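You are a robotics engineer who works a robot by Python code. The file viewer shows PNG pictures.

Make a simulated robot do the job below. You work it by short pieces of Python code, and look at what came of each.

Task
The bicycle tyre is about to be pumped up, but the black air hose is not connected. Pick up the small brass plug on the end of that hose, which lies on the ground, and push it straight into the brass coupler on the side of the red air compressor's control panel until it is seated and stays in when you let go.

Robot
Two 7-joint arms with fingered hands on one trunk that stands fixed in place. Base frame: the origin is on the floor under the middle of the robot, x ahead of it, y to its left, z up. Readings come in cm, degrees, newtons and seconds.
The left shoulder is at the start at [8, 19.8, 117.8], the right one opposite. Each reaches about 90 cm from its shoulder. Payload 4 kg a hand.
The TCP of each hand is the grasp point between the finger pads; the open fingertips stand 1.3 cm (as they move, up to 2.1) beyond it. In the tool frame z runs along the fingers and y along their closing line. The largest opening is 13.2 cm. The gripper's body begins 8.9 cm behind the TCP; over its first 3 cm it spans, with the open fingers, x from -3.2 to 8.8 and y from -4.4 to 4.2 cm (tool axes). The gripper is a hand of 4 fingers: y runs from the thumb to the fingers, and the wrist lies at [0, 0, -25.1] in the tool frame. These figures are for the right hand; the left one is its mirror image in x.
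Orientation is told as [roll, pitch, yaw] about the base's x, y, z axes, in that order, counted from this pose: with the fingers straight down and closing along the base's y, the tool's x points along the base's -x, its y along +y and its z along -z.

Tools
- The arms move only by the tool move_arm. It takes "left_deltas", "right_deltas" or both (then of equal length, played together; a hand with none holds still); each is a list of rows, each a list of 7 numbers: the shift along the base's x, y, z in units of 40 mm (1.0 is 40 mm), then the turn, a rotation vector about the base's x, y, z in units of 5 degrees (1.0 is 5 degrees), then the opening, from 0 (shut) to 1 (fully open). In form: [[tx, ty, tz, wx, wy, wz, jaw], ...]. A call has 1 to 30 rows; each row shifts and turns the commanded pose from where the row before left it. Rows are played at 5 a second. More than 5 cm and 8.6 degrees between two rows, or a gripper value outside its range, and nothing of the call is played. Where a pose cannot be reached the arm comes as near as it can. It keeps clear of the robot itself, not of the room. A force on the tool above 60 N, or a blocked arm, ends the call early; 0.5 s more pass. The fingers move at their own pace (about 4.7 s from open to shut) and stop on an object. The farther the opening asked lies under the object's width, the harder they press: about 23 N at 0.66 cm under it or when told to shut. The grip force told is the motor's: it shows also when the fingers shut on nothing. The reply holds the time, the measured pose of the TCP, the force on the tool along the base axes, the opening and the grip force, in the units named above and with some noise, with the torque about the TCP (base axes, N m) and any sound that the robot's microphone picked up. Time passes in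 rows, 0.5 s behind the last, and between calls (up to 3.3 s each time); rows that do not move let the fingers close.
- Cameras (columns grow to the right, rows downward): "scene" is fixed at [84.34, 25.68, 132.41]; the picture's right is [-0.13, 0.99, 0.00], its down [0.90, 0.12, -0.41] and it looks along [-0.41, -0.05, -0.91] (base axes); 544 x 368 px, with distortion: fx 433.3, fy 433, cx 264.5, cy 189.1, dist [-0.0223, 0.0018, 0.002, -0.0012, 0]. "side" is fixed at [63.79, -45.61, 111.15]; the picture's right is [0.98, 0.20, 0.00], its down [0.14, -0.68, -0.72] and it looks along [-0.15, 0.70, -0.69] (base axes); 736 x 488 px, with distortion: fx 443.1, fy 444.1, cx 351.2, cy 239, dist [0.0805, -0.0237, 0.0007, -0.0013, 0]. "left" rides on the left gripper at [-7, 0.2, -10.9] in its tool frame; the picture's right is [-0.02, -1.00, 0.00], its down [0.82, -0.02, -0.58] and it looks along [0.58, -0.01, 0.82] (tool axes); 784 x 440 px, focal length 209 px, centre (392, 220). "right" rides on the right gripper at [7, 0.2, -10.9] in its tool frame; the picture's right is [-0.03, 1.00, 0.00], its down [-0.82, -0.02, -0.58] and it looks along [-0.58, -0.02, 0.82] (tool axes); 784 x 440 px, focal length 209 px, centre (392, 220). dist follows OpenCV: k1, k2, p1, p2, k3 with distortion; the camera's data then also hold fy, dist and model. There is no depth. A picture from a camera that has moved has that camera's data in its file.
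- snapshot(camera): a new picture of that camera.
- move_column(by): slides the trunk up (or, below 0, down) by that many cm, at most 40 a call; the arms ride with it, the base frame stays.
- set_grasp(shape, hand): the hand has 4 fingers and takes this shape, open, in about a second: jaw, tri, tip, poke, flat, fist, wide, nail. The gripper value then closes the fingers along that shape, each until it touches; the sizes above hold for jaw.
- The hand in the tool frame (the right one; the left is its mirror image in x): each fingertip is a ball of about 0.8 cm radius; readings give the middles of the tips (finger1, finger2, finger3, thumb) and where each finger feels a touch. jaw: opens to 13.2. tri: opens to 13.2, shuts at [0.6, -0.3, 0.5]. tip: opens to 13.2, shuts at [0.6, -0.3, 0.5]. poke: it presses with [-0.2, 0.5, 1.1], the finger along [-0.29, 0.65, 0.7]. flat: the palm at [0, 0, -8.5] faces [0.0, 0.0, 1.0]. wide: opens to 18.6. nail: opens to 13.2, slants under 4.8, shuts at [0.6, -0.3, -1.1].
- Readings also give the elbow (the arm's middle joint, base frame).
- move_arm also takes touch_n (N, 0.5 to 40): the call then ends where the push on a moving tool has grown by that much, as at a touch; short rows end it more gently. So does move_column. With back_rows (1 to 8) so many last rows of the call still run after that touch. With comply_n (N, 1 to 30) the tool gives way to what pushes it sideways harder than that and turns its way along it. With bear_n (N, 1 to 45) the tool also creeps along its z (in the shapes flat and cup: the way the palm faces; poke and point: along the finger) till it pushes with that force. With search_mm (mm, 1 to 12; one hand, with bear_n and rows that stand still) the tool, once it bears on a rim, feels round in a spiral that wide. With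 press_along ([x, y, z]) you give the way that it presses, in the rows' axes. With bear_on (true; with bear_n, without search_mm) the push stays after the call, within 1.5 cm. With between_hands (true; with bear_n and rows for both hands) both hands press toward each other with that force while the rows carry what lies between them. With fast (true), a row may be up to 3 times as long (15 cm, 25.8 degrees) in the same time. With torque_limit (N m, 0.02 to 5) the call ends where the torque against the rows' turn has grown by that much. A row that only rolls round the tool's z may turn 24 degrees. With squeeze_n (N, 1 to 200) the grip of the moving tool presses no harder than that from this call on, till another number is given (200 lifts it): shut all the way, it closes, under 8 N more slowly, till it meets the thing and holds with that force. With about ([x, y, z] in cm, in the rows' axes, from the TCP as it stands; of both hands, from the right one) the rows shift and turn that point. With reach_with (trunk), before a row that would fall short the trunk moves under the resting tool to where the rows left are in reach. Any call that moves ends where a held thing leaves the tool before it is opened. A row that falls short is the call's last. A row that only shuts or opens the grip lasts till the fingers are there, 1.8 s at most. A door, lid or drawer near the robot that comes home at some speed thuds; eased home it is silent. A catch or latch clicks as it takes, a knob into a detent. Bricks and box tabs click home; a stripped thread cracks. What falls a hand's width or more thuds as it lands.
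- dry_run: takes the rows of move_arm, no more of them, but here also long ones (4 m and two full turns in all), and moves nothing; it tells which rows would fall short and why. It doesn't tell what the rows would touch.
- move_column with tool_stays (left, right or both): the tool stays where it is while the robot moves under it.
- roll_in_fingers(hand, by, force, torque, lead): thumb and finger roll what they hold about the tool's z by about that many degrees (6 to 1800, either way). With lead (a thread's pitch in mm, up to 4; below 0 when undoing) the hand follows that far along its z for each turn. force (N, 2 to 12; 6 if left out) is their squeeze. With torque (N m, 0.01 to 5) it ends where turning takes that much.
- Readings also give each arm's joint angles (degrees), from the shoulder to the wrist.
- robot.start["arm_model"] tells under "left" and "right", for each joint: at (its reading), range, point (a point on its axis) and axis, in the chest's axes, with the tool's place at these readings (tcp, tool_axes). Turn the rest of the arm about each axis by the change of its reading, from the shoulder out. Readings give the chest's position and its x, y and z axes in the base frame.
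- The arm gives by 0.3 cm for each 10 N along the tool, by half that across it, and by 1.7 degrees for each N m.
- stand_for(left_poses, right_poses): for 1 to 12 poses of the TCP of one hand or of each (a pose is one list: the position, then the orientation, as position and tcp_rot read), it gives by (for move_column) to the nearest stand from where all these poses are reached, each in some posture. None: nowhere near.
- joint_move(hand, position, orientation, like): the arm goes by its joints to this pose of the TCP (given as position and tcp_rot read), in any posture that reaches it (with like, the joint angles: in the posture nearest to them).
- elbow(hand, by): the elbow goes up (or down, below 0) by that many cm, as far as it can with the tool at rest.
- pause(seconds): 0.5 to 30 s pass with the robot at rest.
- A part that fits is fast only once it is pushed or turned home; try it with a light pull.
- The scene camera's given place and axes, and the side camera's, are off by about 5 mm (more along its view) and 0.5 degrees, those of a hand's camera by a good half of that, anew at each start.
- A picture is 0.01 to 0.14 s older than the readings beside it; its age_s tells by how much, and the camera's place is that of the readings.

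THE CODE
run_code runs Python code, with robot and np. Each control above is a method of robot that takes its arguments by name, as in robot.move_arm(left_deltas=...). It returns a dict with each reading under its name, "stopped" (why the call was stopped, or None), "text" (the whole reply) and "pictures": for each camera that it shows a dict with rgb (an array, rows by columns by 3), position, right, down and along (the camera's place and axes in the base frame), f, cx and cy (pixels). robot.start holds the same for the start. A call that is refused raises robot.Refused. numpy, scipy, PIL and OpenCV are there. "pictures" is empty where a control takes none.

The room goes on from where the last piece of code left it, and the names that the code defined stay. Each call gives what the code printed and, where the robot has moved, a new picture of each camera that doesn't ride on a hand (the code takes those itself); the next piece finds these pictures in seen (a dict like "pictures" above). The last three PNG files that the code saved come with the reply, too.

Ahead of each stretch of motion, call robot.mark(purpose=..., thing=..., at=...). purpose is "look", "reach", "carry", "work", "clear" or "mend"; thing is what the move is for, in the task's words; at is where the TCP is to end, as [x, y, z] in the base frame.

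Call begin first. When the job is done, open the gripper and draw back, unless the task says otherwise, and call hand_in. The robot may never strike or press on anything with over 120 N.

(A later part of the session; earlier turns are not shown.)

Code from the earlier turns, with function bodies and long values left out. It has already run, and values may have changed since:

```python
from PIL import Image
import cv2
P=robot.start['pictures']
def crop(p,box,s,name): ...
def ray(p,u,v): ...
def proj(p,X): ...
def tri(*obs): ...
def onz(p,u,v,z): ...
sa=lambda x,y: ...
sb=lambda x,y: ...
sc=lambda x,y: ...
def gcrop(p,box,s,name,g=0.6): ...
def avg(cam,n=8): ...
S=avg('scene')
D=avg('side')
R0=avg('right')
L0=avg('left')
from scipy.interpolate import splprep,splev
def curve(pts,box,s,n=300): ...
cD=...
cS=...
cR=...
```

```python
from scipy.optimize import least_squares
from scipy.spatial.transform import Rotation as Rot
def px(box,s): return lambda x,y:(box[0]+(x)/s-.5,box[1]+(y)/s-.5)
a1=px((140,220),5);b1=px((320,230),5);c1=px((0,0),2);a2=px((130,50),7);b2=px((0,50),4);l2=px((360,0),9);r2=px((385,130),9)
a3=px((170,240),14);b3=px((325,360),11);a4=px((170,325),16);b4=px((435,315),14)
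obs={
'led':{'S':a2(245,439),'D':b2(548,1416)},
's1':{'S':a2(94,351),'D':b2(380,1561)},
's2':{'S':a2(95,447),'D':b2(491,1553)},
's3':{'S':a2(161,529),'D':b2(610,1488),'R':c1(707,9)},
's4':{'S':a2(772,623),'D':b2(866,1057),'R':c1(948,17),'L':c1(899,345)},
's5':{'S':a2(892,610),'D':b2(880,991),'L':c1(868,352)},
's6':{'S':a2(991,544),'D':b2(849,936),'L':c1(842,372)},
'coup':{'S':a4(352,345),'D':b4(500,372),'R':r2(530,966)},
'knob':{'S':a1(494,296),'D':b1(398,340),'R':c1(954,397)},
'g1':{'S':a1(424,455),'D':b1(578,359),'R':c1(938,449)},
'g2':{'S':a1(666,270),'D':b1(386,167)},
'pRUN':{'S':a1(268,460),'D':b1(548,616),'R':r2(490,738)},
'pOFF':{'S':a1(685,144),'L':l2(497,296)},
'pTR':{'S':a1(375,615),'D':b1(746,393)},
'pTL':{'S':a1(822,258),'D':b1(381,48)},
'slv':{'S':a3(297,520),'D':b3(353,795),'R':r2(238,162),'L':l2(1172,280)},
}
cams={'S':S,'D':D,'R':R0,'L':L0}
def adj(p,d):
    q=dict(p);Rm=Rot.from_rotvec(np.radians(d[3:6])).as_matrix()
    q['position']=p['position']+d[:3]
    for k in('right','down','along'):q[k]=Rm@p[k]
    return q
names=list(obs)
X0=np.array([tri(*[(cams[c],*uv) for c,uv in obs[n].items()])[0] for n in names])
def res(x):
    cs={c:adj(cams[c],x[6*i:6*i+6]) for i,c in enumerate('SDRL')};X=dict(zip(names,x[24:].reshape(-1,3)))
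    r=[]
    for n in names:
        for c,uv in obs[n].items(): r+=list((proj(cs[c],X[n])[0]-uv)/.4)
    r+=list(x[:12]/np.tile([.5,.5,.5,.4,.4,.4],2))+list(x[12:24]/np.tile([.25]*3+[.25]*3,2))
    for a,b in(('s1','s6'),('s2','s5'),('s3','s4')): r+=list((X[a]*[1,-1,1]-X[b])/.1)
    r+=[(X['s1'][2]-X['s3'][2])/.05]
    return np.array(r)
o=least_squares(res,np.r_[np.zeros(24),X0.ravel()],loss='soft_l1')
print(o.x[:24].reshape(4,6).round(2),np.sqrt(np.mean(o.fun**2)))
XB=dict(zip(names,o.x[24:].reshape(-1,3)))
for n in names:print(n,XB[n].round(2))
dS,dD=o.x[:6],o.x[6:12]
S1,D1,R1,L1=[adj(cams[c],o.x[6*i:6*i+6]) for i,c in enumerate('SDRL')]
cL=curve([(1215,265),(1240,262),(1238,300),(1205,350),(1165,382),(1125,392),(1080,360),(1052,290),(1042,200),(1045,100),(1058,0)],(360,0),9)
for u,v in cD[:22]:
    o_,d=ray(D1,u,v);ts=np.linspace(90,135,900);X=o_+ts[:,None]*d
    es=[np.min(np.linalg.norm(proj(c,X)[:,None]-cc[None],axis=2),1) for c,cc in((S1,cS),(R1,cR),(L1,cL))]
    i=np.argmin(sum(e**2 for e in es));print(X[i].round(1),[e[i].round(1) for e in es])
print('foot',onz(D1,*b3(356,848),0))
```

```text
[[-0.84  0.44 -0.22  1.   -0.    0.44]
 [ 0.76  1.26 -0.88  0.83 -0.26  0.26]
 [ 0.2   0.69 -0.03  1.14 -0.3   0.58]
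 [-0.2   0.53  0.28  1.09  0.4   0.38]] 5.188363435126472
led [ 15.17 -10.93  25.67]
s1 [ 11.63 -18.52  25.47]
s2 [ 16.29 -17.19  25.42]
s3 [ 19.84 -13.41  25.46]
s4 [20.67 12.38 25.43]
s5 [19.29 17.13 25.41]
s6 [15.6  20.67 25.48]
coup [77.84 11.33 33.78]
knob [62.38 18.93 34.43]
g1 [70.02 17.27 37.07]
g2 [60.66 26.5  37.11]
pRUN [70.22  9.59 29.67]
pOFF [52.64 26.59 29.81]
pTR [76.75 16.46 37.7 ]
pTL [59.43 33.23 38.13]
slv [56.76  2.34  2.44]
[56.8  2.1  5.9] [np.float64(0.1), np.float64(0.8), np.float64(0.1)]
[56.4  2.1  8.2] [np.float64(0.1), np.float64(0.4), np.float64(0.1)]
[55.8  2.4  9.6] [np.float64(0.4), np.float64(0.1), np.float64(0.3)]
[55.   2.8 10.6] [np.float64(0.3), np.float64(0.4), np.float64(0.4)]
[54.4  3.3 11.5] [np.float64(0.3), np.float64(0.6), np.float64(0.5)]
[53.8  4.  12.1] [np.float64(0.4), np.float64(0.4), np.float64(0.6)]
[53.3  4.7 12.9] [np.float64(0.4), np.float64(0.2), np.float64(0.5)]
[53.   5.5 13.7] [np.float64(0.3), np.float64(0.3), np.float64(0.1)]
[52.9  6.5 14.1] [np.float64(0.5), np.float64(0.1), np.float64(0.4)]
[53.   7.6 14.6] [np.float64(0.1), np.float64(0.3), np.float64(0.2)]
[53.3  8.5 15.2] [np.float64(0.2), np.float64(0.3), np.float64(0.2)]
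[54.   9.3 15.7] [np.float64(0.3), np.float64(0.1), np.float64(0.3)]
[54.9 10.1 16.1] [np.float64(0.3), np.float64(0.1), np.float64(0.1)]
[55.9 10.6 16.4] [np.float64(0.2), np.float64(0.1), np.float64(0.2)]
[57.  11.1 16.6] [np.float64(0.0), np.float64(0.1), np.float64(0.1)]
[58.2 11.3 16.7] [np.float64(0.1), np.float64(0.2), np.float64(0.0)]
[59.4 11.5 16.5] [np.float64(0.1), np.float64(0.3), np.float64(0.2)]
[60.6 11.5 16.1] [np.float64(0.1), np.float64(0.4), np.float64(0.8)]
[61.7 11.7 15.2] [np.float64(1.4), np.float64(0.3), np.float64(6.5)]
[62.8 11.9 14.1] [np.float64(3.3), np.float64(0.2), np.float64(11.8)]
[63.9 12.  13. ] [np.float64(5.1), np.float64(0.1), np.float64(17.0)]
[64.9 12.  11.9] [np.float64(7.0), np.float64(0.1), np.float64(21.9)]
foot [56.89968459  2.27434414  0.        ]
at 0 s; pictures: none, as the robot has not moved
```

```python
obs['v1']={'S':a2(296,375),'D':b2(495,1381)};obs['v2']={'S':a2(826,431),'D':b2(720,1021)}
obs['v3']={'S':a2(360,132),'D':b2(253,1337)};obs['v4']={'S':a2(869,183),'D':b2(514,986)}
names=list(obs)
X0=np.array([tri(*[(cams[c],*uv) for c,uv in obs[n].items()])[0] for n in names])
def res(x):
    cs={c:adj(cams[c],x[6*i:6*i+6]) for i,c in enumerate('SDRL')};X=dict(zip(names,x[24:].reshape(-1,3)))
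    r=[]
    for n in names:
        for c,uv in obs[n].items(): r+=list((proj(cs[c],X[n])[0]-uv)/.4)
    r+=list(x[:12]/np.tile([.5,.5,.5,.4,.4,.4],2))+list(x[12:24]/np.tile([.25]*3+[.25]*3,2))
    for a,b in(('v1','v2'),('v3','v4')): r+=list((X[a]*[1,-1,1]-X[b])/.2)
    r+=[(X['s1'][2]-X[k][2])/.1 for k in('s2','s3','s4','s5','s6')]
    return np.array(r)
o=least_squares(res,np.r_[np.zeros(24),X0.ravel()],loss='soft_l1')
print(o.x[:24].reshape(4,6).round(2),np.sqrt(np.mean(o.fun**2)))
XB=dict(zip(names,o.x[24:].reshape(-1,3)))
for n in names:print(n,XB[n].round(2))
dS,dD=o.x[:6],o.x[6:12]
S1,D1,R1,L1=[adj(cams[c],o.x[6*i:6*i+6]) for i,c in enumerate('SDRL')]
for u,v in cD[:18]:
    o_,d=ray(D1,u,v);ts=np.linspace(90,135,900);X=o_+ts[:,None]*d
    es=[np.min(np.linalg.norm(proj(c,X)[:,None]-cc[None],axis=2),1) for c,cc in((S1,cS),(R1,cR),(L1,cL))]
    i=np.argmin(sum(e**2 for e in es));print(X[i].round(1),[float(e[i].round(1)) for e in es])
print('foot',onz(D1,*b3(356,848),0))
print('ring',tri((S1,*a1(860,178)),(L1,*l2(112,250))))
M=robot.start['arm_model']['right']
def fk(q):
    T=np.eye(4);pts=[]
    for i in range(7):
        a=np.array(M['axis'][i]);p=np.array(M['point'][i]);pts.append(T[:3,:3]@p+T[:3,3])
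        Rm=Rot.from_rotvec(a/np.linalg.norm(a)*np.radians(q[i]-M['at'][i])).as_matrix()
        A=np.eye(4);A[:3,:3]=Rm;A[:3,3]=p-Rm@p;T=T@A
    return T[:3,:3]@M['tcp']+T[:3,3],T[:3,:3]@np.array(M['tool_axes']).T,np.array(pts)
Rd=np.diag([-1.,1,-1])
def Rrpy(r): return Rot.from_euler('xyz',r,degrees=True).as_matrix()@Rd
def ik(p,R,cz,q0):
    lo,hi=np.array(M['range']).T
    def f(q):
        a,b,_=fk(q);return np.r_[a+[0,0,cz]-p,Rot.from_matrix(b@R.T).as_rotvec()*30,(q-q0)*.001]
    s=least_squares(f,np.clip(q0,lo+.1,hi-.1),bounds=(lo,hi));return s.x,np.linalg.norm(s.fun[:6])
for cz in(64,70,77.8):
  for az in(30,45,60):
    q=np.array(M['at'])
    for p in([56.6,.3,4.5],[77.8,9.5,36]):
        q,e=ik(np.array(p),Rrpy([0,-50,az]),cz,q);print(cz,az,q.round(),round(e,2),(fk(q)[2][3]+[0,0,cz]).round())
```

```text
[[-0.3   0.05 -0.17  0.06 -0.05 -0.14]
 [ 0.66 -0.26  0.06  0.02 -0.19 -0.26]
 [ 0.03 -0.03  0.14  0.01 -0.25  0.02]
 [-0.07 -0.03 -0.11  0.04  0.33  0.09]] 0.326342860838747
led [ 14.62 -12.79  25.1 ]
s1 [ 10.75 -20.34  24.76]
s2 [ 15.54 -19.13  24.77]
s3 [ 19.29 -15.38  24.77]
s4 [20.57 10.63 24.76]
s5 [19.3  15.42 24.75]
s6 [15.62 19.14 24.76]
coup [78.26  9.21 33.05]
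knob [62.71 17.06 33.59]
g1 [70.41 15.36 36.28]
g2 [61.05 24.78 36.2 ]
pRUN [70.54  7.47 28.93]
pOFF [52.91 24.86 28.65]
pTR [77.21 14.47 36.95]
pTL [59.87 31.6  37.15]
slv [56.9  -0.18  1.63]
v1 [ 10.87 -11.48  24.74]
v2 [10.9  11.48 24.72]
v3 [ -2.31 -11.48  24.8 ]
v4 [-2.3  11.51 24.82]
[56.9 -0.4  5. ] [0.1, 0.7, 0.3]
[56.5 -0.4  7.5] [0.0, 0.5, 0.1]
[55.9 -0.   8.8] [0.4, 0.2, 0.3]
[55.1  0.4  9.8] [0.4, 0.4, 0.3]
[54.4  1.  10.6] [0.4, 0.6, 0.6]
[53.8  1.7 11.2] [0.5, 0.4, 0.7]
[53.4  2.4 12. ] [0.4, 0.1, 0.7]
[53.1  3.3 12.8] [0.4, 0.3, 0.4]
[53.   4.3 13.4] [0.3, 0.2, 0.1]
[53.1  5.3 13.9] [0.1, 0.2, 0.1]
[53.5  6.2 14.4] [0.2, 0.2, 0.3]
[54.1  7.1 14.8] [0.3, 0.3, 0.2]
[55.   7.9 15.3] [0.2, 0.2, 0.2]
[56.   8.4 15.6] [0.2, 0.1, 0.1]
[57.2  8.9 15.7] [0.1, 0.1, 0.0]
[58.4  9.2 15.7] [0.1, 0.1, 0.1]
[59.6  9.3 15.6] [0.0, 0.1, 0.2]
[60.8  9.3 15.2] [0.1, 0.3, 0.4]
foot [57.04154184 -0.62073174  0.        ]
ring (array([53.48, 33.73, 28.44]), [0.1, 0.1])
64 30 [-24. -18.  70.   2. 164.   4. 100.] 3.14 [ 17. -16.  41.]
64 30 [-21.  53. -12.  73. 164.  76.  61.] 1.05 [ 33. -10.  44.]
64 45 [-28.   7. -12.  86. 164.  40.  73.] 9.3 [ 12. -18.  30.]
64 45 [-21.  55. -12.  74. 164.  87.  45.] 5.82 [ 34. -10.  44.]
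64 60 [-27.  11. -12.  92. 164.  63.  48.] 14.2 [ 14. -17.  31.]
64 60 [-19.  58. -12.  73. 164. 100.  26.] 9.81 [ 35. -10.  46.]
70 30 [-18.  -3.  48.   2. 106. -11. 162.] 0.0 [ 21. -16.  44.]
70 30 [-21.  84. -26.   2.  96.  -8. 172.] 7.86 [39. -8. 63.]
70 45 [-10.   4.  41.   2.  92. -30. 170.] 0.0 [ 23. -17.  44.]
70 45 [-15.  84. -26.   2.  93. -28. 172.] 7.7 [ 40. -11.  63.]
70 60 [ -5.  20.  23.   2.  89. -47. 167.] 0.0 [ 28. -18.  45.]
70 60 [-11.  85. -26.   2.  90. -44. 172.] 7.48 [ 40. -13.  63.]
77.8 30 [-18.  31. -12.  19. 146. -16. 124.] 1.62 [ 24. -14.  49.]
77.8 30 [-21.  80. -26.   2.  96.  -8. 172.] 4.09 [38. -8. 68.]
77.8 45 [-11.  32. -12.  19. 108. -28. 151.] 2.53 [ 26. -16.  49.]
77.8 45 [-16.  80. -26.   2.  92. -25. 172.] 4.53 [ 39. -11.  68.]
77.8 60 [ -7.  34. -12.  19.  92. -40. 160.] 4.16 [ 27. -18.  50.]
77.8 60 [-12.  81. -26.   2.  88. -40. 172.] 5.53 [ 40. -13.  69.]
at 0 s; pictures: none, as the robot has not moved
```

```python
lo,hi=np.array(M['range']).T
def Rg(t,az,top):
    R=Rrpy([0,-t,az])
    return R@np.diag([-1.,-1,1]) if top else R
def ikm(p,R,cz,q0):
    mid=(lo+hi)/2;h=(hi-lo)/2
    def f(q):
        a,b,_=fk(q);return np.r_[a+[0,0,cz]-p,Rot.from_matrix(b@R.T).as_rotvec()*30,((q-mid)/h)**3*.1]
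    s=least_squares(f,np.clip(q0,lo+.1,hi-.1),bounds=(lo,hi),max_nfev=60);return s.x,np.linalg.norm(s.fun[:6])
rng=np.random.default_rng(0)
for top,t in((0,50),(1,60)):
  for az in(30,50,70):
    for p in([57,-.4,4],[78.3,9.2,36]):
        sols=[]
        for k in range(10):
            q0=np.r_[-15,20,20,40,rng.uniform(-160,160,3)]
            q,e=ikm(np.array(p),Rg(t,az,top),64,q0)
            if e<.1 and not any(np.abs(q-s).max()<15 for s in sols):sols.append(q)
        print(top,az,p[0],[s.round().astype(int).tolist() for s in sols])
```

```text
0 30 57 [[-17, -3, 12, 67, 30, -33, -110], [-17, -18, 58, 22, -146, 19, 39]]
0 30 78.3 [[-20, 41, 17, 51, 28, -71, -82]]
0 50 57 [[-7, 5, 6, 63, 61, -52, -145], [-7, -7, 42, 32, -137, 46, 0]]
0 50 78.3 [[-14, 51, 9, 44, 51, -75, -108], [-14, 45, 37, 11, -164, 65, 26]]
0 70 57 [[-2, 19, 3, 48, 74, -72, -162], [-2, 13, 19, 35, -143, 70, -24]]
0 70 78.3 []
1 30 57 [[-16, -6, 15, 59, 59, -17, 33], [-16, -16, 55, 16, -75, 15, 150], [-16, -3, 7, 64, -133, 18, -153]]
1 30 78.3 [[-19, 30, 26, 51, 27, -56, 91]]
1 50 57 [[-4, -5, 39, 25, -112, 45, 155], [-4, 2, 15, 49, 83, -47, 10]]
1 50 78.3 [[-12, 42, 14, 47, 58, -66, 62], [-12, 38, 25, 36, -156, 63, -155]]
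1 70 57 [[1, 23, 3, 34, 90, -71, 0], [1, 22, 7, 30, -129, 71, 139]]
1 70 78.3 []
at 0 s; pictures: none, as the robot has not moved
```

```python
robot.mark(purpose='reach',thing='brass plug on the air hose',at=[57,-.4,3.5])
r=robot.set_grasp(shape='tri',hand='right');print(r['text'])
p=avg('right',4);gcrop(p,(0,0,784,440),2,'a.png',.7)
p=avg('side',4);gcrop(p,(60,40,280,270),5,'b.png',.7)
```

```text
time_s: 0.9
left_position: [39.46, 29.47, 76.63]
left_tcp_rot: [0.1, 0.1, 0.0]
left_contact_force: [0.0, 0.3, 0.4]
left_ft_torque: [0.01, 0.01, 0.03]
left_width: 13.19
left_grasp_force: 0.0
left_shape: jaw
left_fingertips: [[-1.74, 7.4, 0.48], [1.82, 7.32, 0.51], [1.85, -7.47, 0.46], [-1.77, -7.45, 0.49]]
left_joint angles: [17.1, -39.1, 79.9, 70.2, 57.3, -144.5, 130.2]
left_elbow: [10.73, 20.71, 94.38]
right_position: [38.08, -7.74, 77.3]
right_tcp_rot: [0.1, 0.1, 0.0]
right_contact_force: [0.8, -0.1, 0.2]
right_ft_torque: [0.0, -0.03, 0.01]
right_width: 13.19
right_grasp_force: 0.0
right_shape: tri
right_fingertips: [[1.83, 7.44, 0.55], [-1.84, 7.4, 0.55], [-1.84, -7.36, 0.52], [1.8, -7.34, 0.46]]
right_joint angles: [-22.0, -30.9, 64.6, 84.2, 106.4, 163.3, 38.3]
right_elbow: [11.52, -18.37, 91.34]
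trunk travel left (down, up): [-58.7, 25.3]
chest position: [0.09, 0.05, 117.8]
chest axes: [[1.0, 0.0, -0.0012], [0.0, 1.0, -0.0004], [0.0012, 0.0004, 1.0]]
at 1 s; pictures: scene, side, a.png, b.png
```

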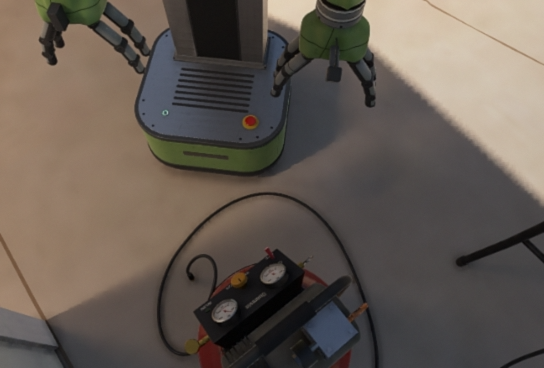

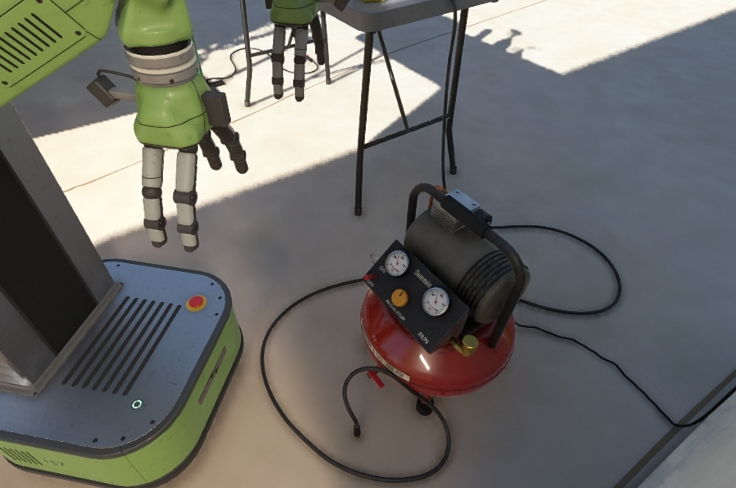

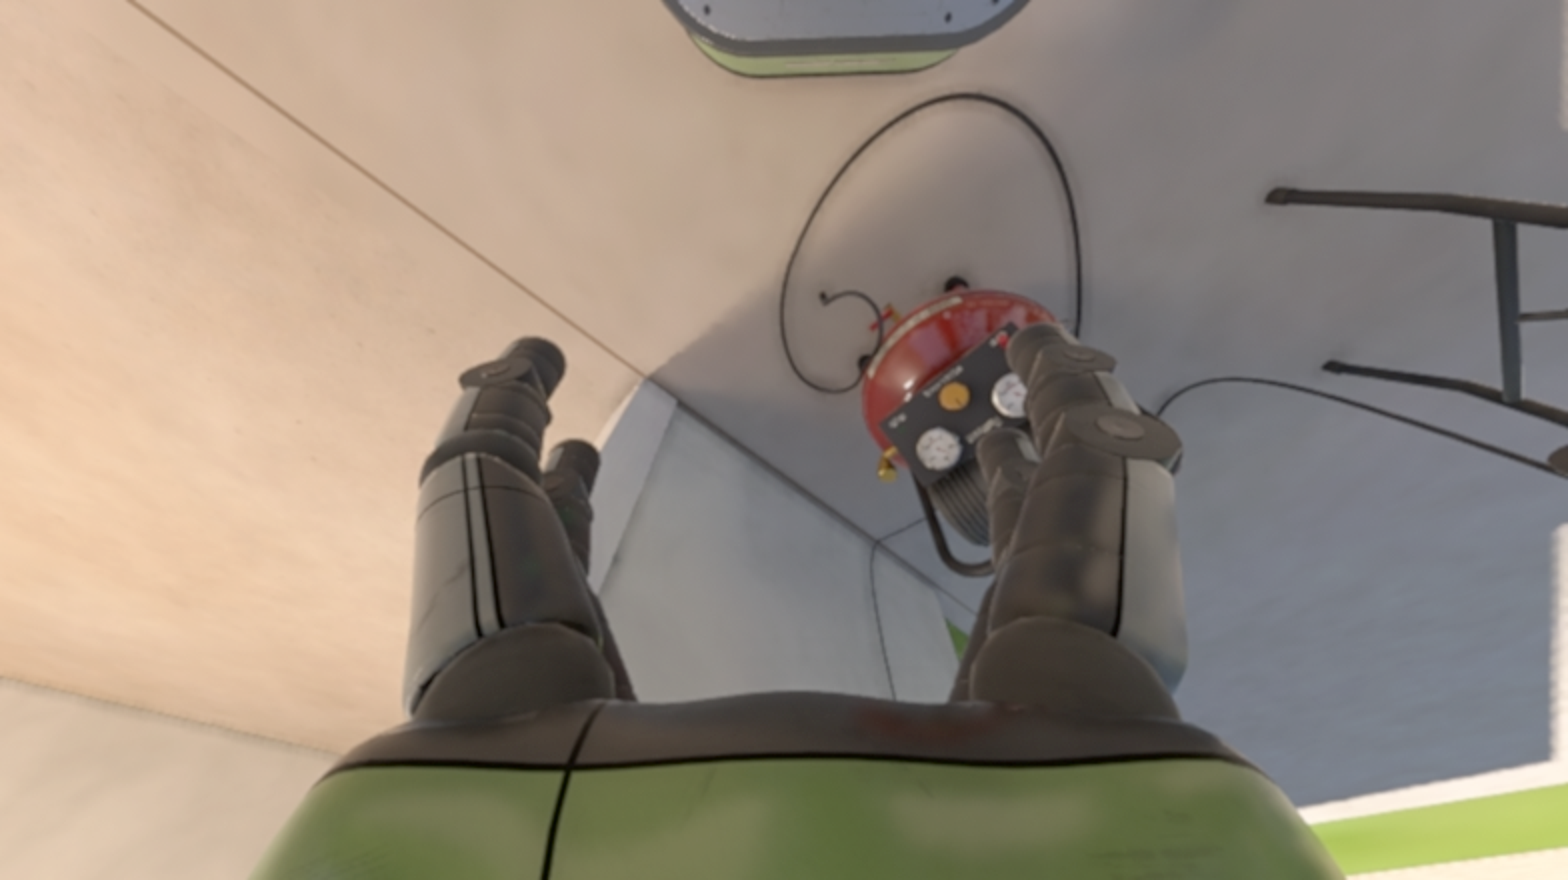

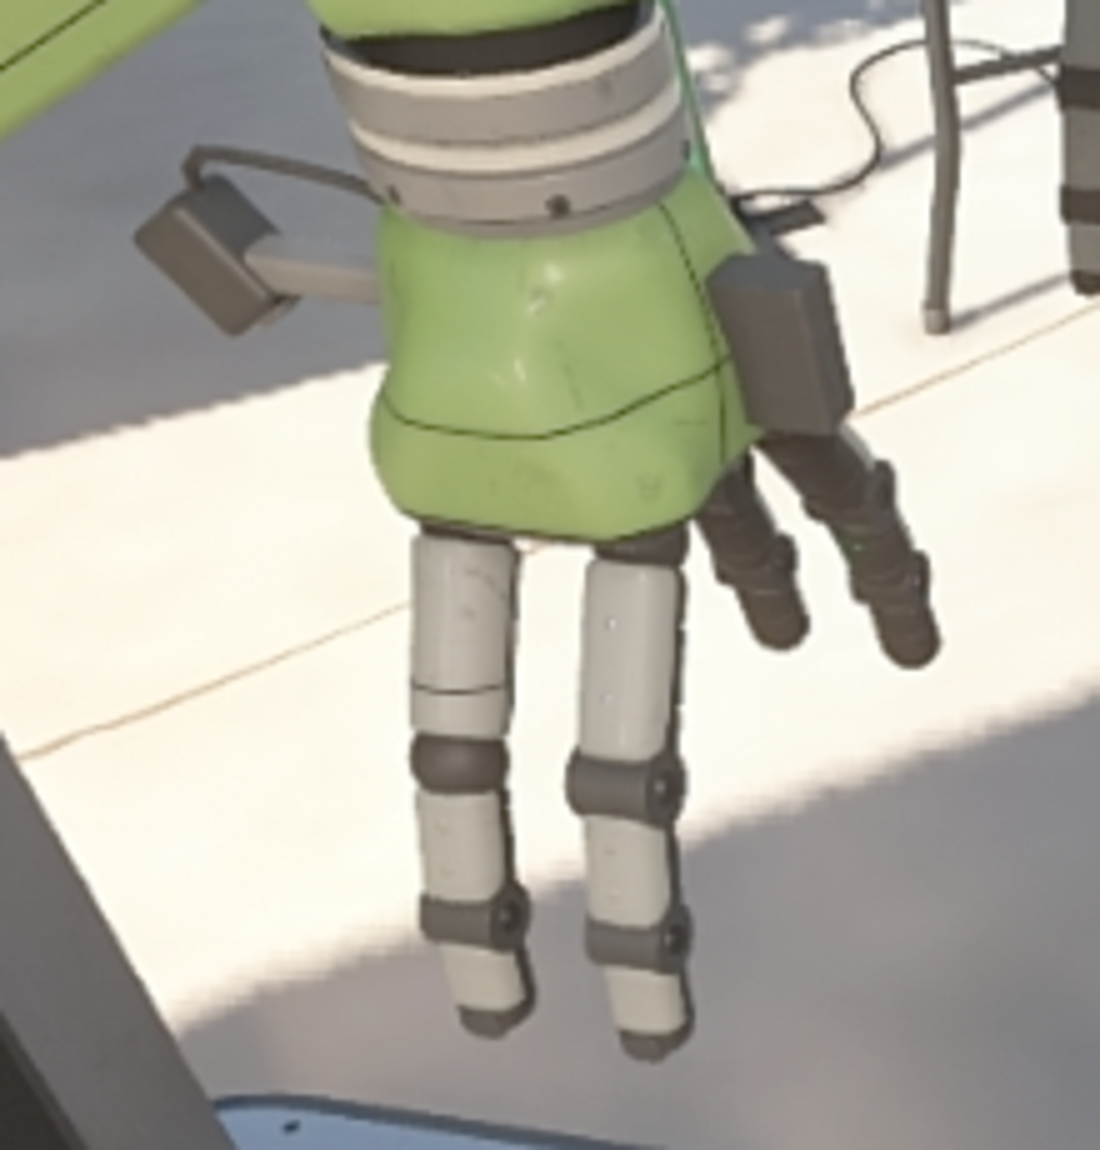

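```python
print('switch',tri((S1,*a1(636,143)),(D1,*b1(228,238)),(L1,*l2(622,205))))
def rpy(R): return Rot.from_matrix(R@Rd).as_euler('xyz',degrees=True)
for cz in(63,65,67):
  for az in(40,45,50):
    R=Rg(52,az,0);q=np.array([-10,0,10,60,50,-45,-130.]);out=[]
    for p in(np.array([57,-.4,4])-13*R[:,2],[57,-.4,4],[62,-2,36],[78.3,9.2,40],[78.3,9.2,35]):
        q,e=ikm(np.array(p),R,cz,q);print(cz,az,np.round(p),q.round(),round(e,2),(fk(q)[2][3]+[0,0,cz]).round())
print(robot.stand_for(right_poses=[[57,-.4,4,0,-52,45],[78.3,9.2,40,0,-52,45],[78.3,9.2,35,0,-52,45]])['text'])
R=Rg(52,45,0);pA=np.array([57,-.4,4])-13*R[:,2]
qA,e=ikm(pA,R,65,np.array([-10,0,10,60,50,-45,-130.]))
for s in np.linspace(0,1,9):
    a,b,_=fk(np.array(M['at'])*(1-s)+qA*s);print((a+[0,0,117.8]).round(1),rpy(b).round())
```

```text
switch (array([54.12, 22.57, 32.08]), [0.06, 0.03, 0.06])
63 40 [49. -7. 12.] [  -0.  -18.    9.  102.   56.  -64. -125.] 0.0 [  3. -20.  30.]
63 40 [57. -0.  4.] [ -11.   -0.    8.   69.   52.  -41. -133.] 0.0 [ 14. -19.  30.]
63 40 [62 -2 36] [ -7.  -7.  52.  80.  54. -94. -88.] 0.0 [ 20. -18.  37.]
63 40 [78.  9. 40.] [-16.  45.  17.  52.  42. -78. -92.] 0.0 [ 35. -12.  46.]
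63 40 [78.  9. 35.] [-16.  43.  14.  51.  41. -71. -97.] 0.0 [ 34. -12.  45.]
63 45 [50. -8. 12.] [   4.  -15.    9.   99.   63.  -71. -130.] 0.0 [  5. -20.  30.]
63 45 [57. -0.  4.] [  -9.    2.    7.   67.   58.  -47. -141.] 0.0 [ 15. -19.  30.]
63 45 [62 -2 36] [ -5.  -5.  50.  79.  60. -98. -92.] 0.0 [ 21. -19.  37.]
63 45 [78.  9. 40.] [-15.  47.  15.  51.  48. -79. -98.] 0.0 [ 36. -12.  47.]
63 45 [78.  9. 35.] [ -15.   45.   12.   49.   47.  -72. -103.] 0.0 [ 35. -13.  45.]
63 50 [50. -8. 12.] [   7.  -12.    9.   96.   68.  -78. -134.] 0.0 [  7. -20.  30.]
63 50 [57. -0.  4.] [  -7.    4.    6.   65.   64.  -53. -146.] 0.0 [ 16. -19.  30.]
63 50 [62 -2 36] [  -4.   -4.   53.   74.   66. -100.  -97.] 0.0 [ 22. -19.  38.]
63 50 [78.  9. 40.] [ -13.   50.   12.   48.   53.  -81. -104.] 0.0 [ 37. -13.  48.]
63 50 [78.  9. 35.] [ -13.   49.   10.   46.   52.  -74. -110.] 0.0 [ 36. -13.  46.]
65 40 [49. -7. 12.] [  -0.  -18.    8.   98.   56.  -60. -129.] 0.0 [  4. -20.  32.]
65 40 [57. -0.  4.] [ -11.    2.    6.   64.   55.  -38. -140.] 0.0 [ 14. -19.  32.]
65 40 [62 -2 36] [ -7.  -7.  48.  82.  53. -92. -90.] 0.0 [ 19. -18.  38.]
65 40 [78.  9. 40.] [-16.  44.  16.  52.  42. -75. -93.] 0.0 [ 35. -12.  48.]
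65 40 [78.  9. 35.] [-16.  42.  13.  49.  40. -67. -99.] 0.0 [ 34. -12.  46.]
65 45 [50. -8. 12.] [   4.  -15.    8.   95.   63.  -68. -134.] 0.0 [  5. -20.  32.]
65 45 [57. -0.  4.] [  -9.    4.    5.   62.   61.  -43. -147.] 0.0 [ 15. -19.  32.]
65 45 [62 -2 36] [ -5.  -5.  48.  79.  59. -95. -95.] 0.0 [ 20. -19.  38.]
65 45 [78.  9. 40.] [ -15.   46.   14.   50.   47.  -77. -100.] 0.0 [ 35. -12.  48.]
65 45 [78.  9. 35.] [ -15.   45.   11.   47.   47.  -69. -106.] 0.0 [ 35. -13.  47.]
65 50 [50. -8. 12.] [   7.  -11.    8.   92.   68.  -75. -138.] 0.0 [  7. -20.  32.]
65 50 [57. -0.  4.] [  -7.    7.    5.   60.   66.  -49. -152.] 0.0 [ 17. -19.  33.]
65 50 [62 -2 36] [ -4.  -3.  48.  76.  65. -98. -99.] 0.0 [ 21. -19.  39.]
65 50 [78.  9. 40.] [ -13.   50.   11.   47.   53.  -78. -106.] 0.0 [ 36. -13.  49.]
65 50 [78.  9. 35.] [ -13.   49.    9.   44.   52.  -71. -113.] 0.0 [ 36. -13.  48.]
67 40 [49. -7. 12.] [  -0.  -17.    7.   94.   57.  -57. -133.] 0.0 [  4. -20.  34.]
67 40 [57. -0.  4.] [ -11.    5.    4.   59.   59.  -34. -147.] 0.0 [ 15. -18.  34.]
67 40 [62 -2 36] [ -7.  -5.  41.  85.  53. -90. -92.] 0.0 [ 19. -18.  39.]
67 40 [78.  9. 40.] [-16.  43.  15.  51.  41. -72. -96.] 0.0 [ 34. -12.  49.]
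67 40 [78.  9. 35.] [ -16.   42.   12.   48.   40.  -64. -101.] 0.0 [ 34. -12.  48.]
67 45 [50. -8. 12.] [   4.  -14.    7.   91.   64.  -65. -138.] 0.0 [  6. -20.  34.]
67 45 [57. -0.  4.] [  -9.    7.    3.   57.   66.  -40. -154.] 0.0 [ 17. -18.  35.]
67 45 [62 -2 36] [ -5.  -3.  40.  83.  59. -93. -96.] 0.0 [ 20. -19.  39.]
67 45 [78.  9. 40.] [ -15.   46.   13.   49.   47.  -74. -102.] 0.0 [ 35. -13.  50.]
67 45 [78.  9. 35.] [ -15.   45.   10.   46.   46.  -66. -109.] 0.0 [ 35. -13.  48.]
67 50 [50. -8. 12.] [   7.  -10.    7.   88.   69.  -72. -142.] 0.0 [  8. -20.  34.]
67 50 [57. -0.  4.] [  -7.   10.    3.   54.   70.  -46. -159.] 0.0 [ 18. -19.  35.]
67 50 [62 -2 36] [  -4.   -1.   40.   80.   65.  -96. -100.] 0.0 [ 21. -19.  40.]
67 50 [78.  9. 40.] [ -13.   49.   10.   46.   53.  -75. -109.] 0.0 [ 36. -13.  51.]
67 50 [78.  9. 35.] [ -13.   49.    7.   42.   52.  -67. -116.] 0.0 [ 36. -13.  50.]
by: -50.0
[37.9 -7.7 77.4] [ 0. -0. -0.]
[ 44.6 -19.8  77.3] [-29.   1.  32.]
[ 50.7 -28.2  82. ] [-50.  27.  55.]
[ 56.  -31.   88.4] [-60.  67.  71.]
[ 60.3 -28.   92.8] [ 105.   68. -108.]
[ 62.8 -21.2  92.5] [102.  22. -96.]
[ 62.5 -13.6  86.5] [ 94. -23. -80.]
[58.3 -8.4 76.2] [ 62. -58. -37.]
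[49.8 -7.6 64.8] [  0. -52.  45.]
at 1 s; pictures: scene, side
```

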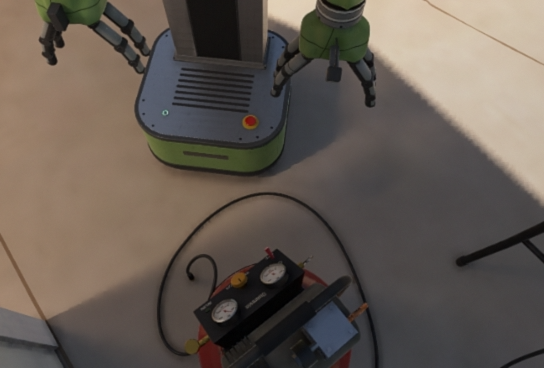

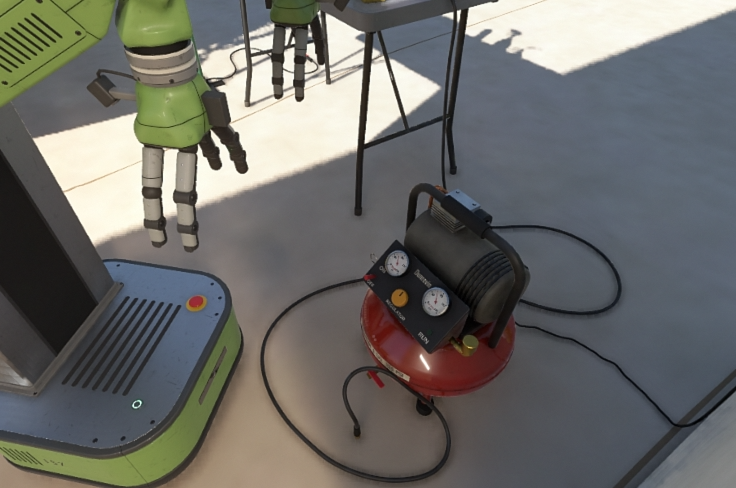

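```python
def show(r):
    print({k.replace('right_',''):v for k,v in r.items() if (k.startswith('right') or k in('stopped','time_s','chest position'))})
    ex=[l for l in r['text'].split('\n') if not l.startswith(('left_','right_','chest','trunk','time_s'))]
    if ex:print(ex)
RG=Rg(52,40,0);pA=np.array([52,-5,14.])
qA,e=ikm(pA,RG,68.8,np.array([-10,0,10,60,50,-45,-130.]));print(qA.round(),e)
robot.mark(purpose='reach',thing='brass plug on the air hose',at=[57,-.4,3.5])
try:
    r=robot.joint_move(hand='right',position=[52,-5,63],orientation=[0,-52,40],like=qA.round(1).tolist());show(r)
except robot.Refused as e: print('refused',e)
```

```text
[  -4.  -12.    9.   89.   54.  -55. -129.] 0.00021905469925233794
{'stopped': None, 'time_s': 6.4, 'position': [52.05, -4.98, 63.06], 'tcp_rot': [0.1, -51.9, 40.0], 'contact_force': [-0.5, -0.3, 0.1], 'ft_torque': [-0.02, -0.01, -0.02], 'width': 13.2, 'grasp_force': 0.0, 'shape': 'tri', 'fingertips': [[1.83, 7.44, 0.55], [-1.84, 7.4, 0.55], [-1.84, -7.36, 0.52], [1.8, -7.34, 0.46]], 'joint angles': [-4.0, -13.1, 9.4, 89.1, 54.0, -54.7, -129.1], 'elbow': [6.73, -19.86, 84.58], 'chest position': [0.1, 0.01, 117.89]}
at 6 s; pictures: scene, side
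```

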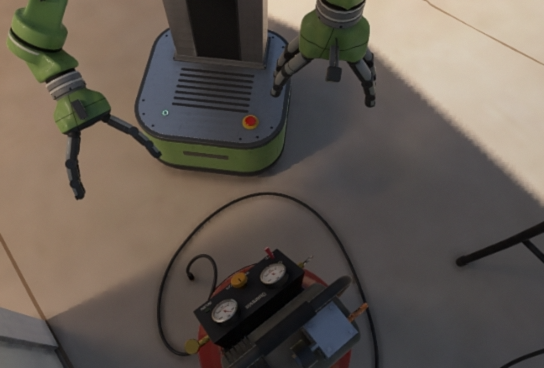

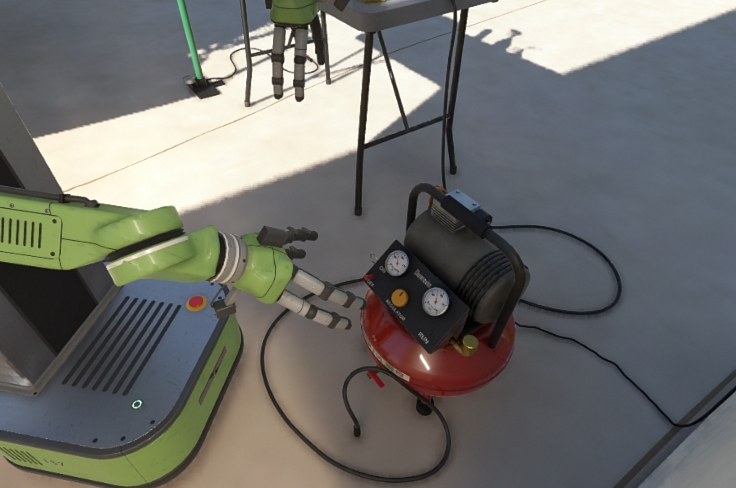

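```python
H={}
def grab(name,r,n=6):
    H[name]={'R':avg('right',n),'S':avg('scene',n),'D':avg('side',n),'r':r};return H[name]
grab('h63',r)
r=robot.move_column(by=-22);show(r)
grab('h41',r)
gcrop(H['h41']['R'],(0,0,784,440),2,'a.png',.7)
```

```text
{'stopped': None, 'time_s': 7.4, 'position': [52.05, -4.91, 61.16], 'tcp_rot': [0.1, -51.9, 40.0], 'contact_force': [0.2, -0.1, -0.2], 'ft_torque': [0.02, -0.03, 0.03], 'width': 13.2, 'grasp_force': 0.0, 'shape': 'tri', 'fingertips': [[1.83, 7.44, 0.55], [-1.84, 7.4, 0.55], [-1.84, -7.36, 0.52], [1.8, -7.34, 0.46]], 'joint angles': [-4.0, -13.3, 9.7, 89.6, 53.8, -55.1, -128.5], 'elbow': [6.56, -19.62, 82.45], 'chest position': [0.25, -0.02, 115.9]}
["left hand out of reach, approached as far as the arm can: row 1 (row 1: the arm would meet the robot's body; short by 20.1 cm and 0.0 degrees)"]
at 7 s; pictures: scene, side, a.png
```

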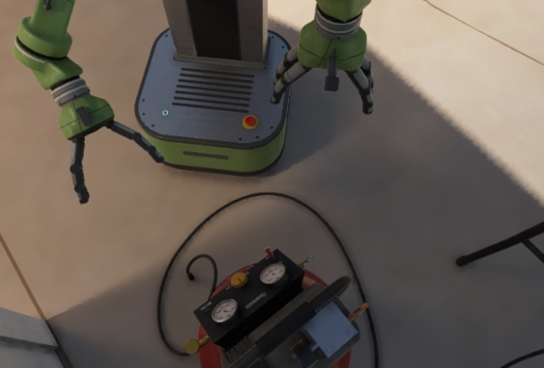

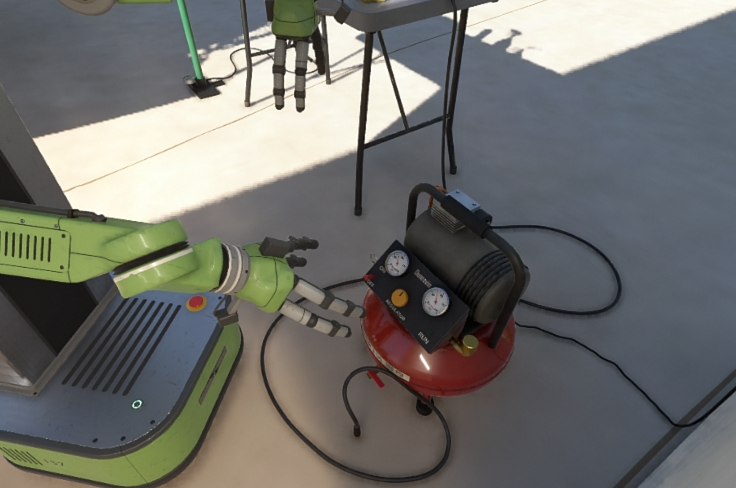

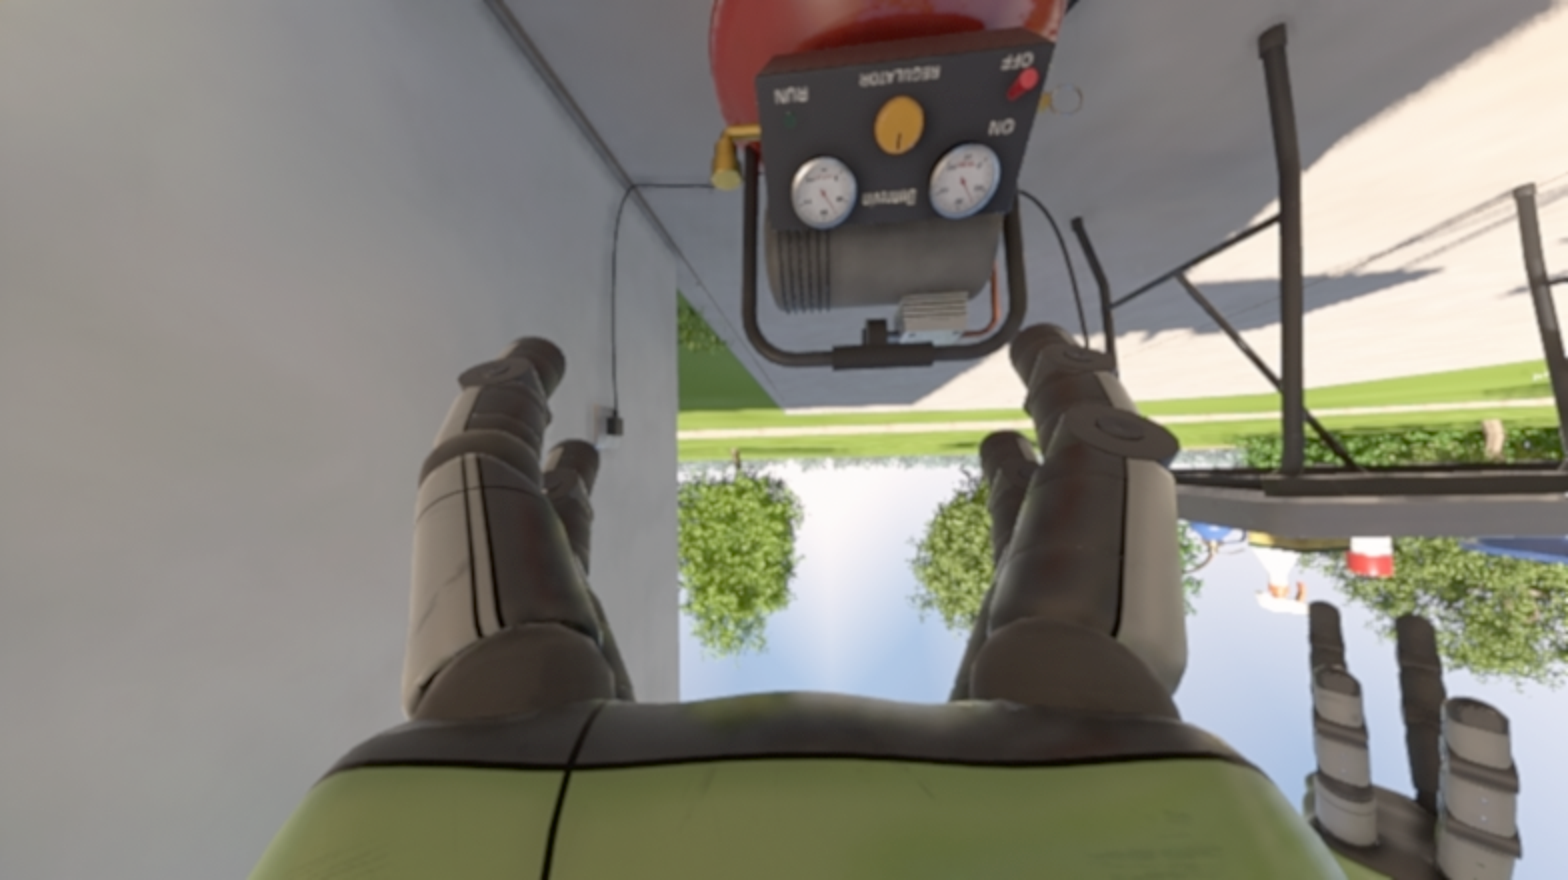

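```python
print({k:v for k,v in r.items() if k.startswith('left')})
Rh=H['h41']['R']
print('leg foot',tri((S1,461,262),(D1,358,213),(Rh,*c1(1272,35))))
print('leg top',tri((D1,369,33),(Rh,*c1(1293,470))))
print('table corner',onz(D1,360,14,74),onz(D1,325,3,74),onz(D1,440,1,74))
print('column',tri((S1,*a2(945,122)),(D1,*b2(486,935))),tri((S1,*a2(310,62)),(D1,*b2(141,1373))))
ML=robot.start['arm_model']['left'];MR=M
M=ML
q=np.array(r['left_joint angles'])
for p in([39.5,29.5,74.6],[39,38,75],[38,44,76],[37,48,77],[36,52,78]):
    q,e=ik(np.array(p),Rd,115.9,q);print(p,q.round(),round(e,2),fk(q)[2][2].round(1),fk(q)[2][3].round(1))
M=MR
print(robot.dry_run(left_deltas=[[-2.5/4/8,20/4/8,0,0,0,0,1]]*8)['text'])
```

```text
{'left_position': [39.53, 29.45, 74.89], 'left_tcp_rot': [0.1, 0.1, 0.0], 'left_contact_force': [-0.3, 0.5, -0.5], 'left_ft_torque': [0.03, 0.01, -0.01], 'left_width': 13.19, 'left_grasp_force': 0.1, 'left_shape': 'jaw', 'left_fingertips': [[-1.74, 7.4, 0.48], [1.82, 7.32, 0.51], [1.85, -7.47, 0.46], [-1.77, -7.45, 0.49]], 'left_joint angles': [17.1, -39.2, 80.0, 70.2, 57.4, -144.5, 130.2], 'left_elbow': [10.82, 20.98, 92.44], 'left hand out of reach, approached as far as the arm can': "row 1 (row 1: the arm would meet the robot's body; short by 20.1 cm and 0.0 degrees)"}
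leg foot (array([41.38, 82.61, -0.33]), [0.07, 0.23, 0.17])
leg top (array([42.98, 83.91, 65.14]), [0.34, 0.34])
table corner [43.10856226 70.42939421 74.        ] [32.75928222 76.50828879 74.        ] [61.74189301 84.0662763  74.        ]
column (array([-5.73, 14.47, 25.36]), [0.0, 0.0]) (array([ -5.76, -14.38,  25.31]), [0.13, 0.13])
[39.5, 29.5, 74.6] [  17.  -38.   79.   70.   57. -144.  129.] 0.0 [ -2.   16.6 -13.2] [ 11.   20.7 -23.6]
[39, 38, 75] [  30.  -29.   75.   66.   58. -146.  118.] 0.0 [  0.8  15.6 -14.7] [ 13.4  23.  -23.7]
[38, 44, 76] [  39.  -22.   73.   61.   60. -148.  111.] 0.0 [  3.   15.8 -15.6] [ 15.   25.5 -23.2]
[37, 48, 77] [  44.  -16.   72.   58.   62. -150.  108.] 0.0 [  4.5  16.4 -16.1] [ 15.9  27.5 -22.6]
[36, 52, 78] [  49.  -10.   70.   54.   63. -151.  104.] 0.0 [  6.   17.6 -16.5] [ 16.7  29.9 -21.9]
every row is in reach
left fingertips at the last pose, as now bent (base frame): [[38.8, 56.8, 74.4], [35.2, 56.8, 74.4], [35.1, 42.0, 74.4], [38.7, 42.0, 74.4]]
at 7 s; pictures: scene, side
```

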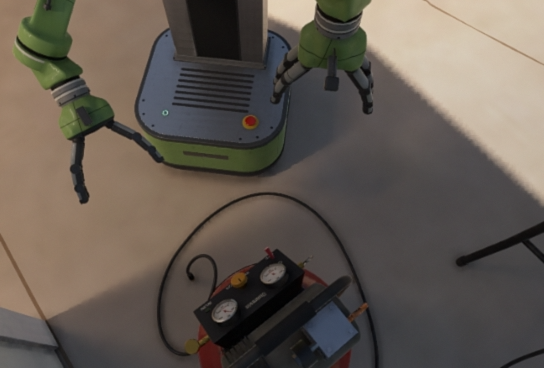

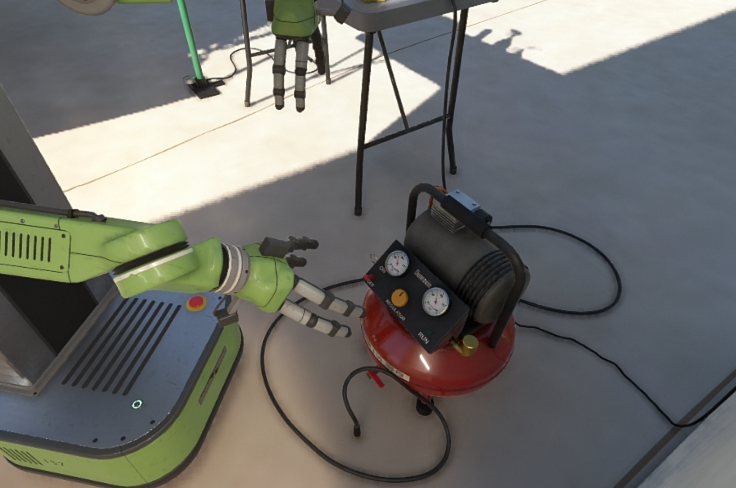

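```python
def ease(n):
    s=np.linspace(0,1,n+1);s=s*s*(3-2*s);return np.diff(s)
robot.mark(purpose='clear',thing='idle left arm, out of the way of the trunk',at=[38,52,75])
w=ease(12)
r=robot.move_arm(left_deltas=[[-1.5/4*k,22.5/4*k,0,0,0,0,1] for k in w],right_deltas=[[0,0,0,0,0,0,.4]]*12);show(r)
print(r['left_position'],r['left_joint angles'])
robot.mark(purpose='reach',thing='brass plug on the air hose',at=[57,-.4,3.5])
r=robot.move_column(by=-20);show(r)
grab('h41b',r)
gcrop(H['h41b']['R'],(0,0,784,440),2,'a.png',.7)
```

```text
{'stopped': None, 'time_s': 10.9, 'position': [52.07, -4.87, 61.13], 'tcp_rot': [0.1, -51.9, 40.0], 'contact_force': [0.5, -0.1, -0.4], 'ft_torque': [0.0, -0.03, 0.01], 'width': 5.34, 'grasp_force': 0.1, 'shape': 'tri', 'fingertips': [[1.88, 3.4, 0.54], [-1.85, 3.39, 0.55], [-1.8, -3.4, 0.45], [1.83, -3.47, 0.52]], 'joint angles': [-4.0, -13.7, 10.4, 89.0, 53.9, -54.9, -128.7], 'elbow': [6.64, -19.72, 82.64], "right joints allow a turn about the tool's z of": [310.0, -40.0], 'chest position': [0.21, 0.09, 115.89]}
["left joints allow a turn about the tool's z of: [290.0, -80.0]", "right joints allow a turn about the tool's z of: [310.0, -40.0]"]
[37.97, 51.9, 74.84] [47.0, -7.0, 63.7, 53.4, 55.7, -142.3, 98.7]
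{'stopped': None, 'time_s': 13.7, 'position': [51.94, -4.91, 41.25], 'tcp_rot': [0.0, -51.9, 40.0], 'contact_force': [0.0, -0.9, -0.5], 'ft_torque': [0.04, -0.03, -0.02], 'width': 5.34, 'grasp_force': 0.1, 'shape': 'tri', 'fingertips': [[1.88, 3.4, 0.54], [-1.85, 3.39, 0.55], [-1.8, -3.4, 0.45], [1.83, -3.47, 0.52]], 'joint angles': [-4.0, -13.7, 10.3, 89.1, 53.9, -54.9, -128.7], 'elbow': [6.73, -19.97, 62.72], 'chest position': [0.07, 0.21, 95.87]}
at 14 s; pictures: scene, side, a.png
```

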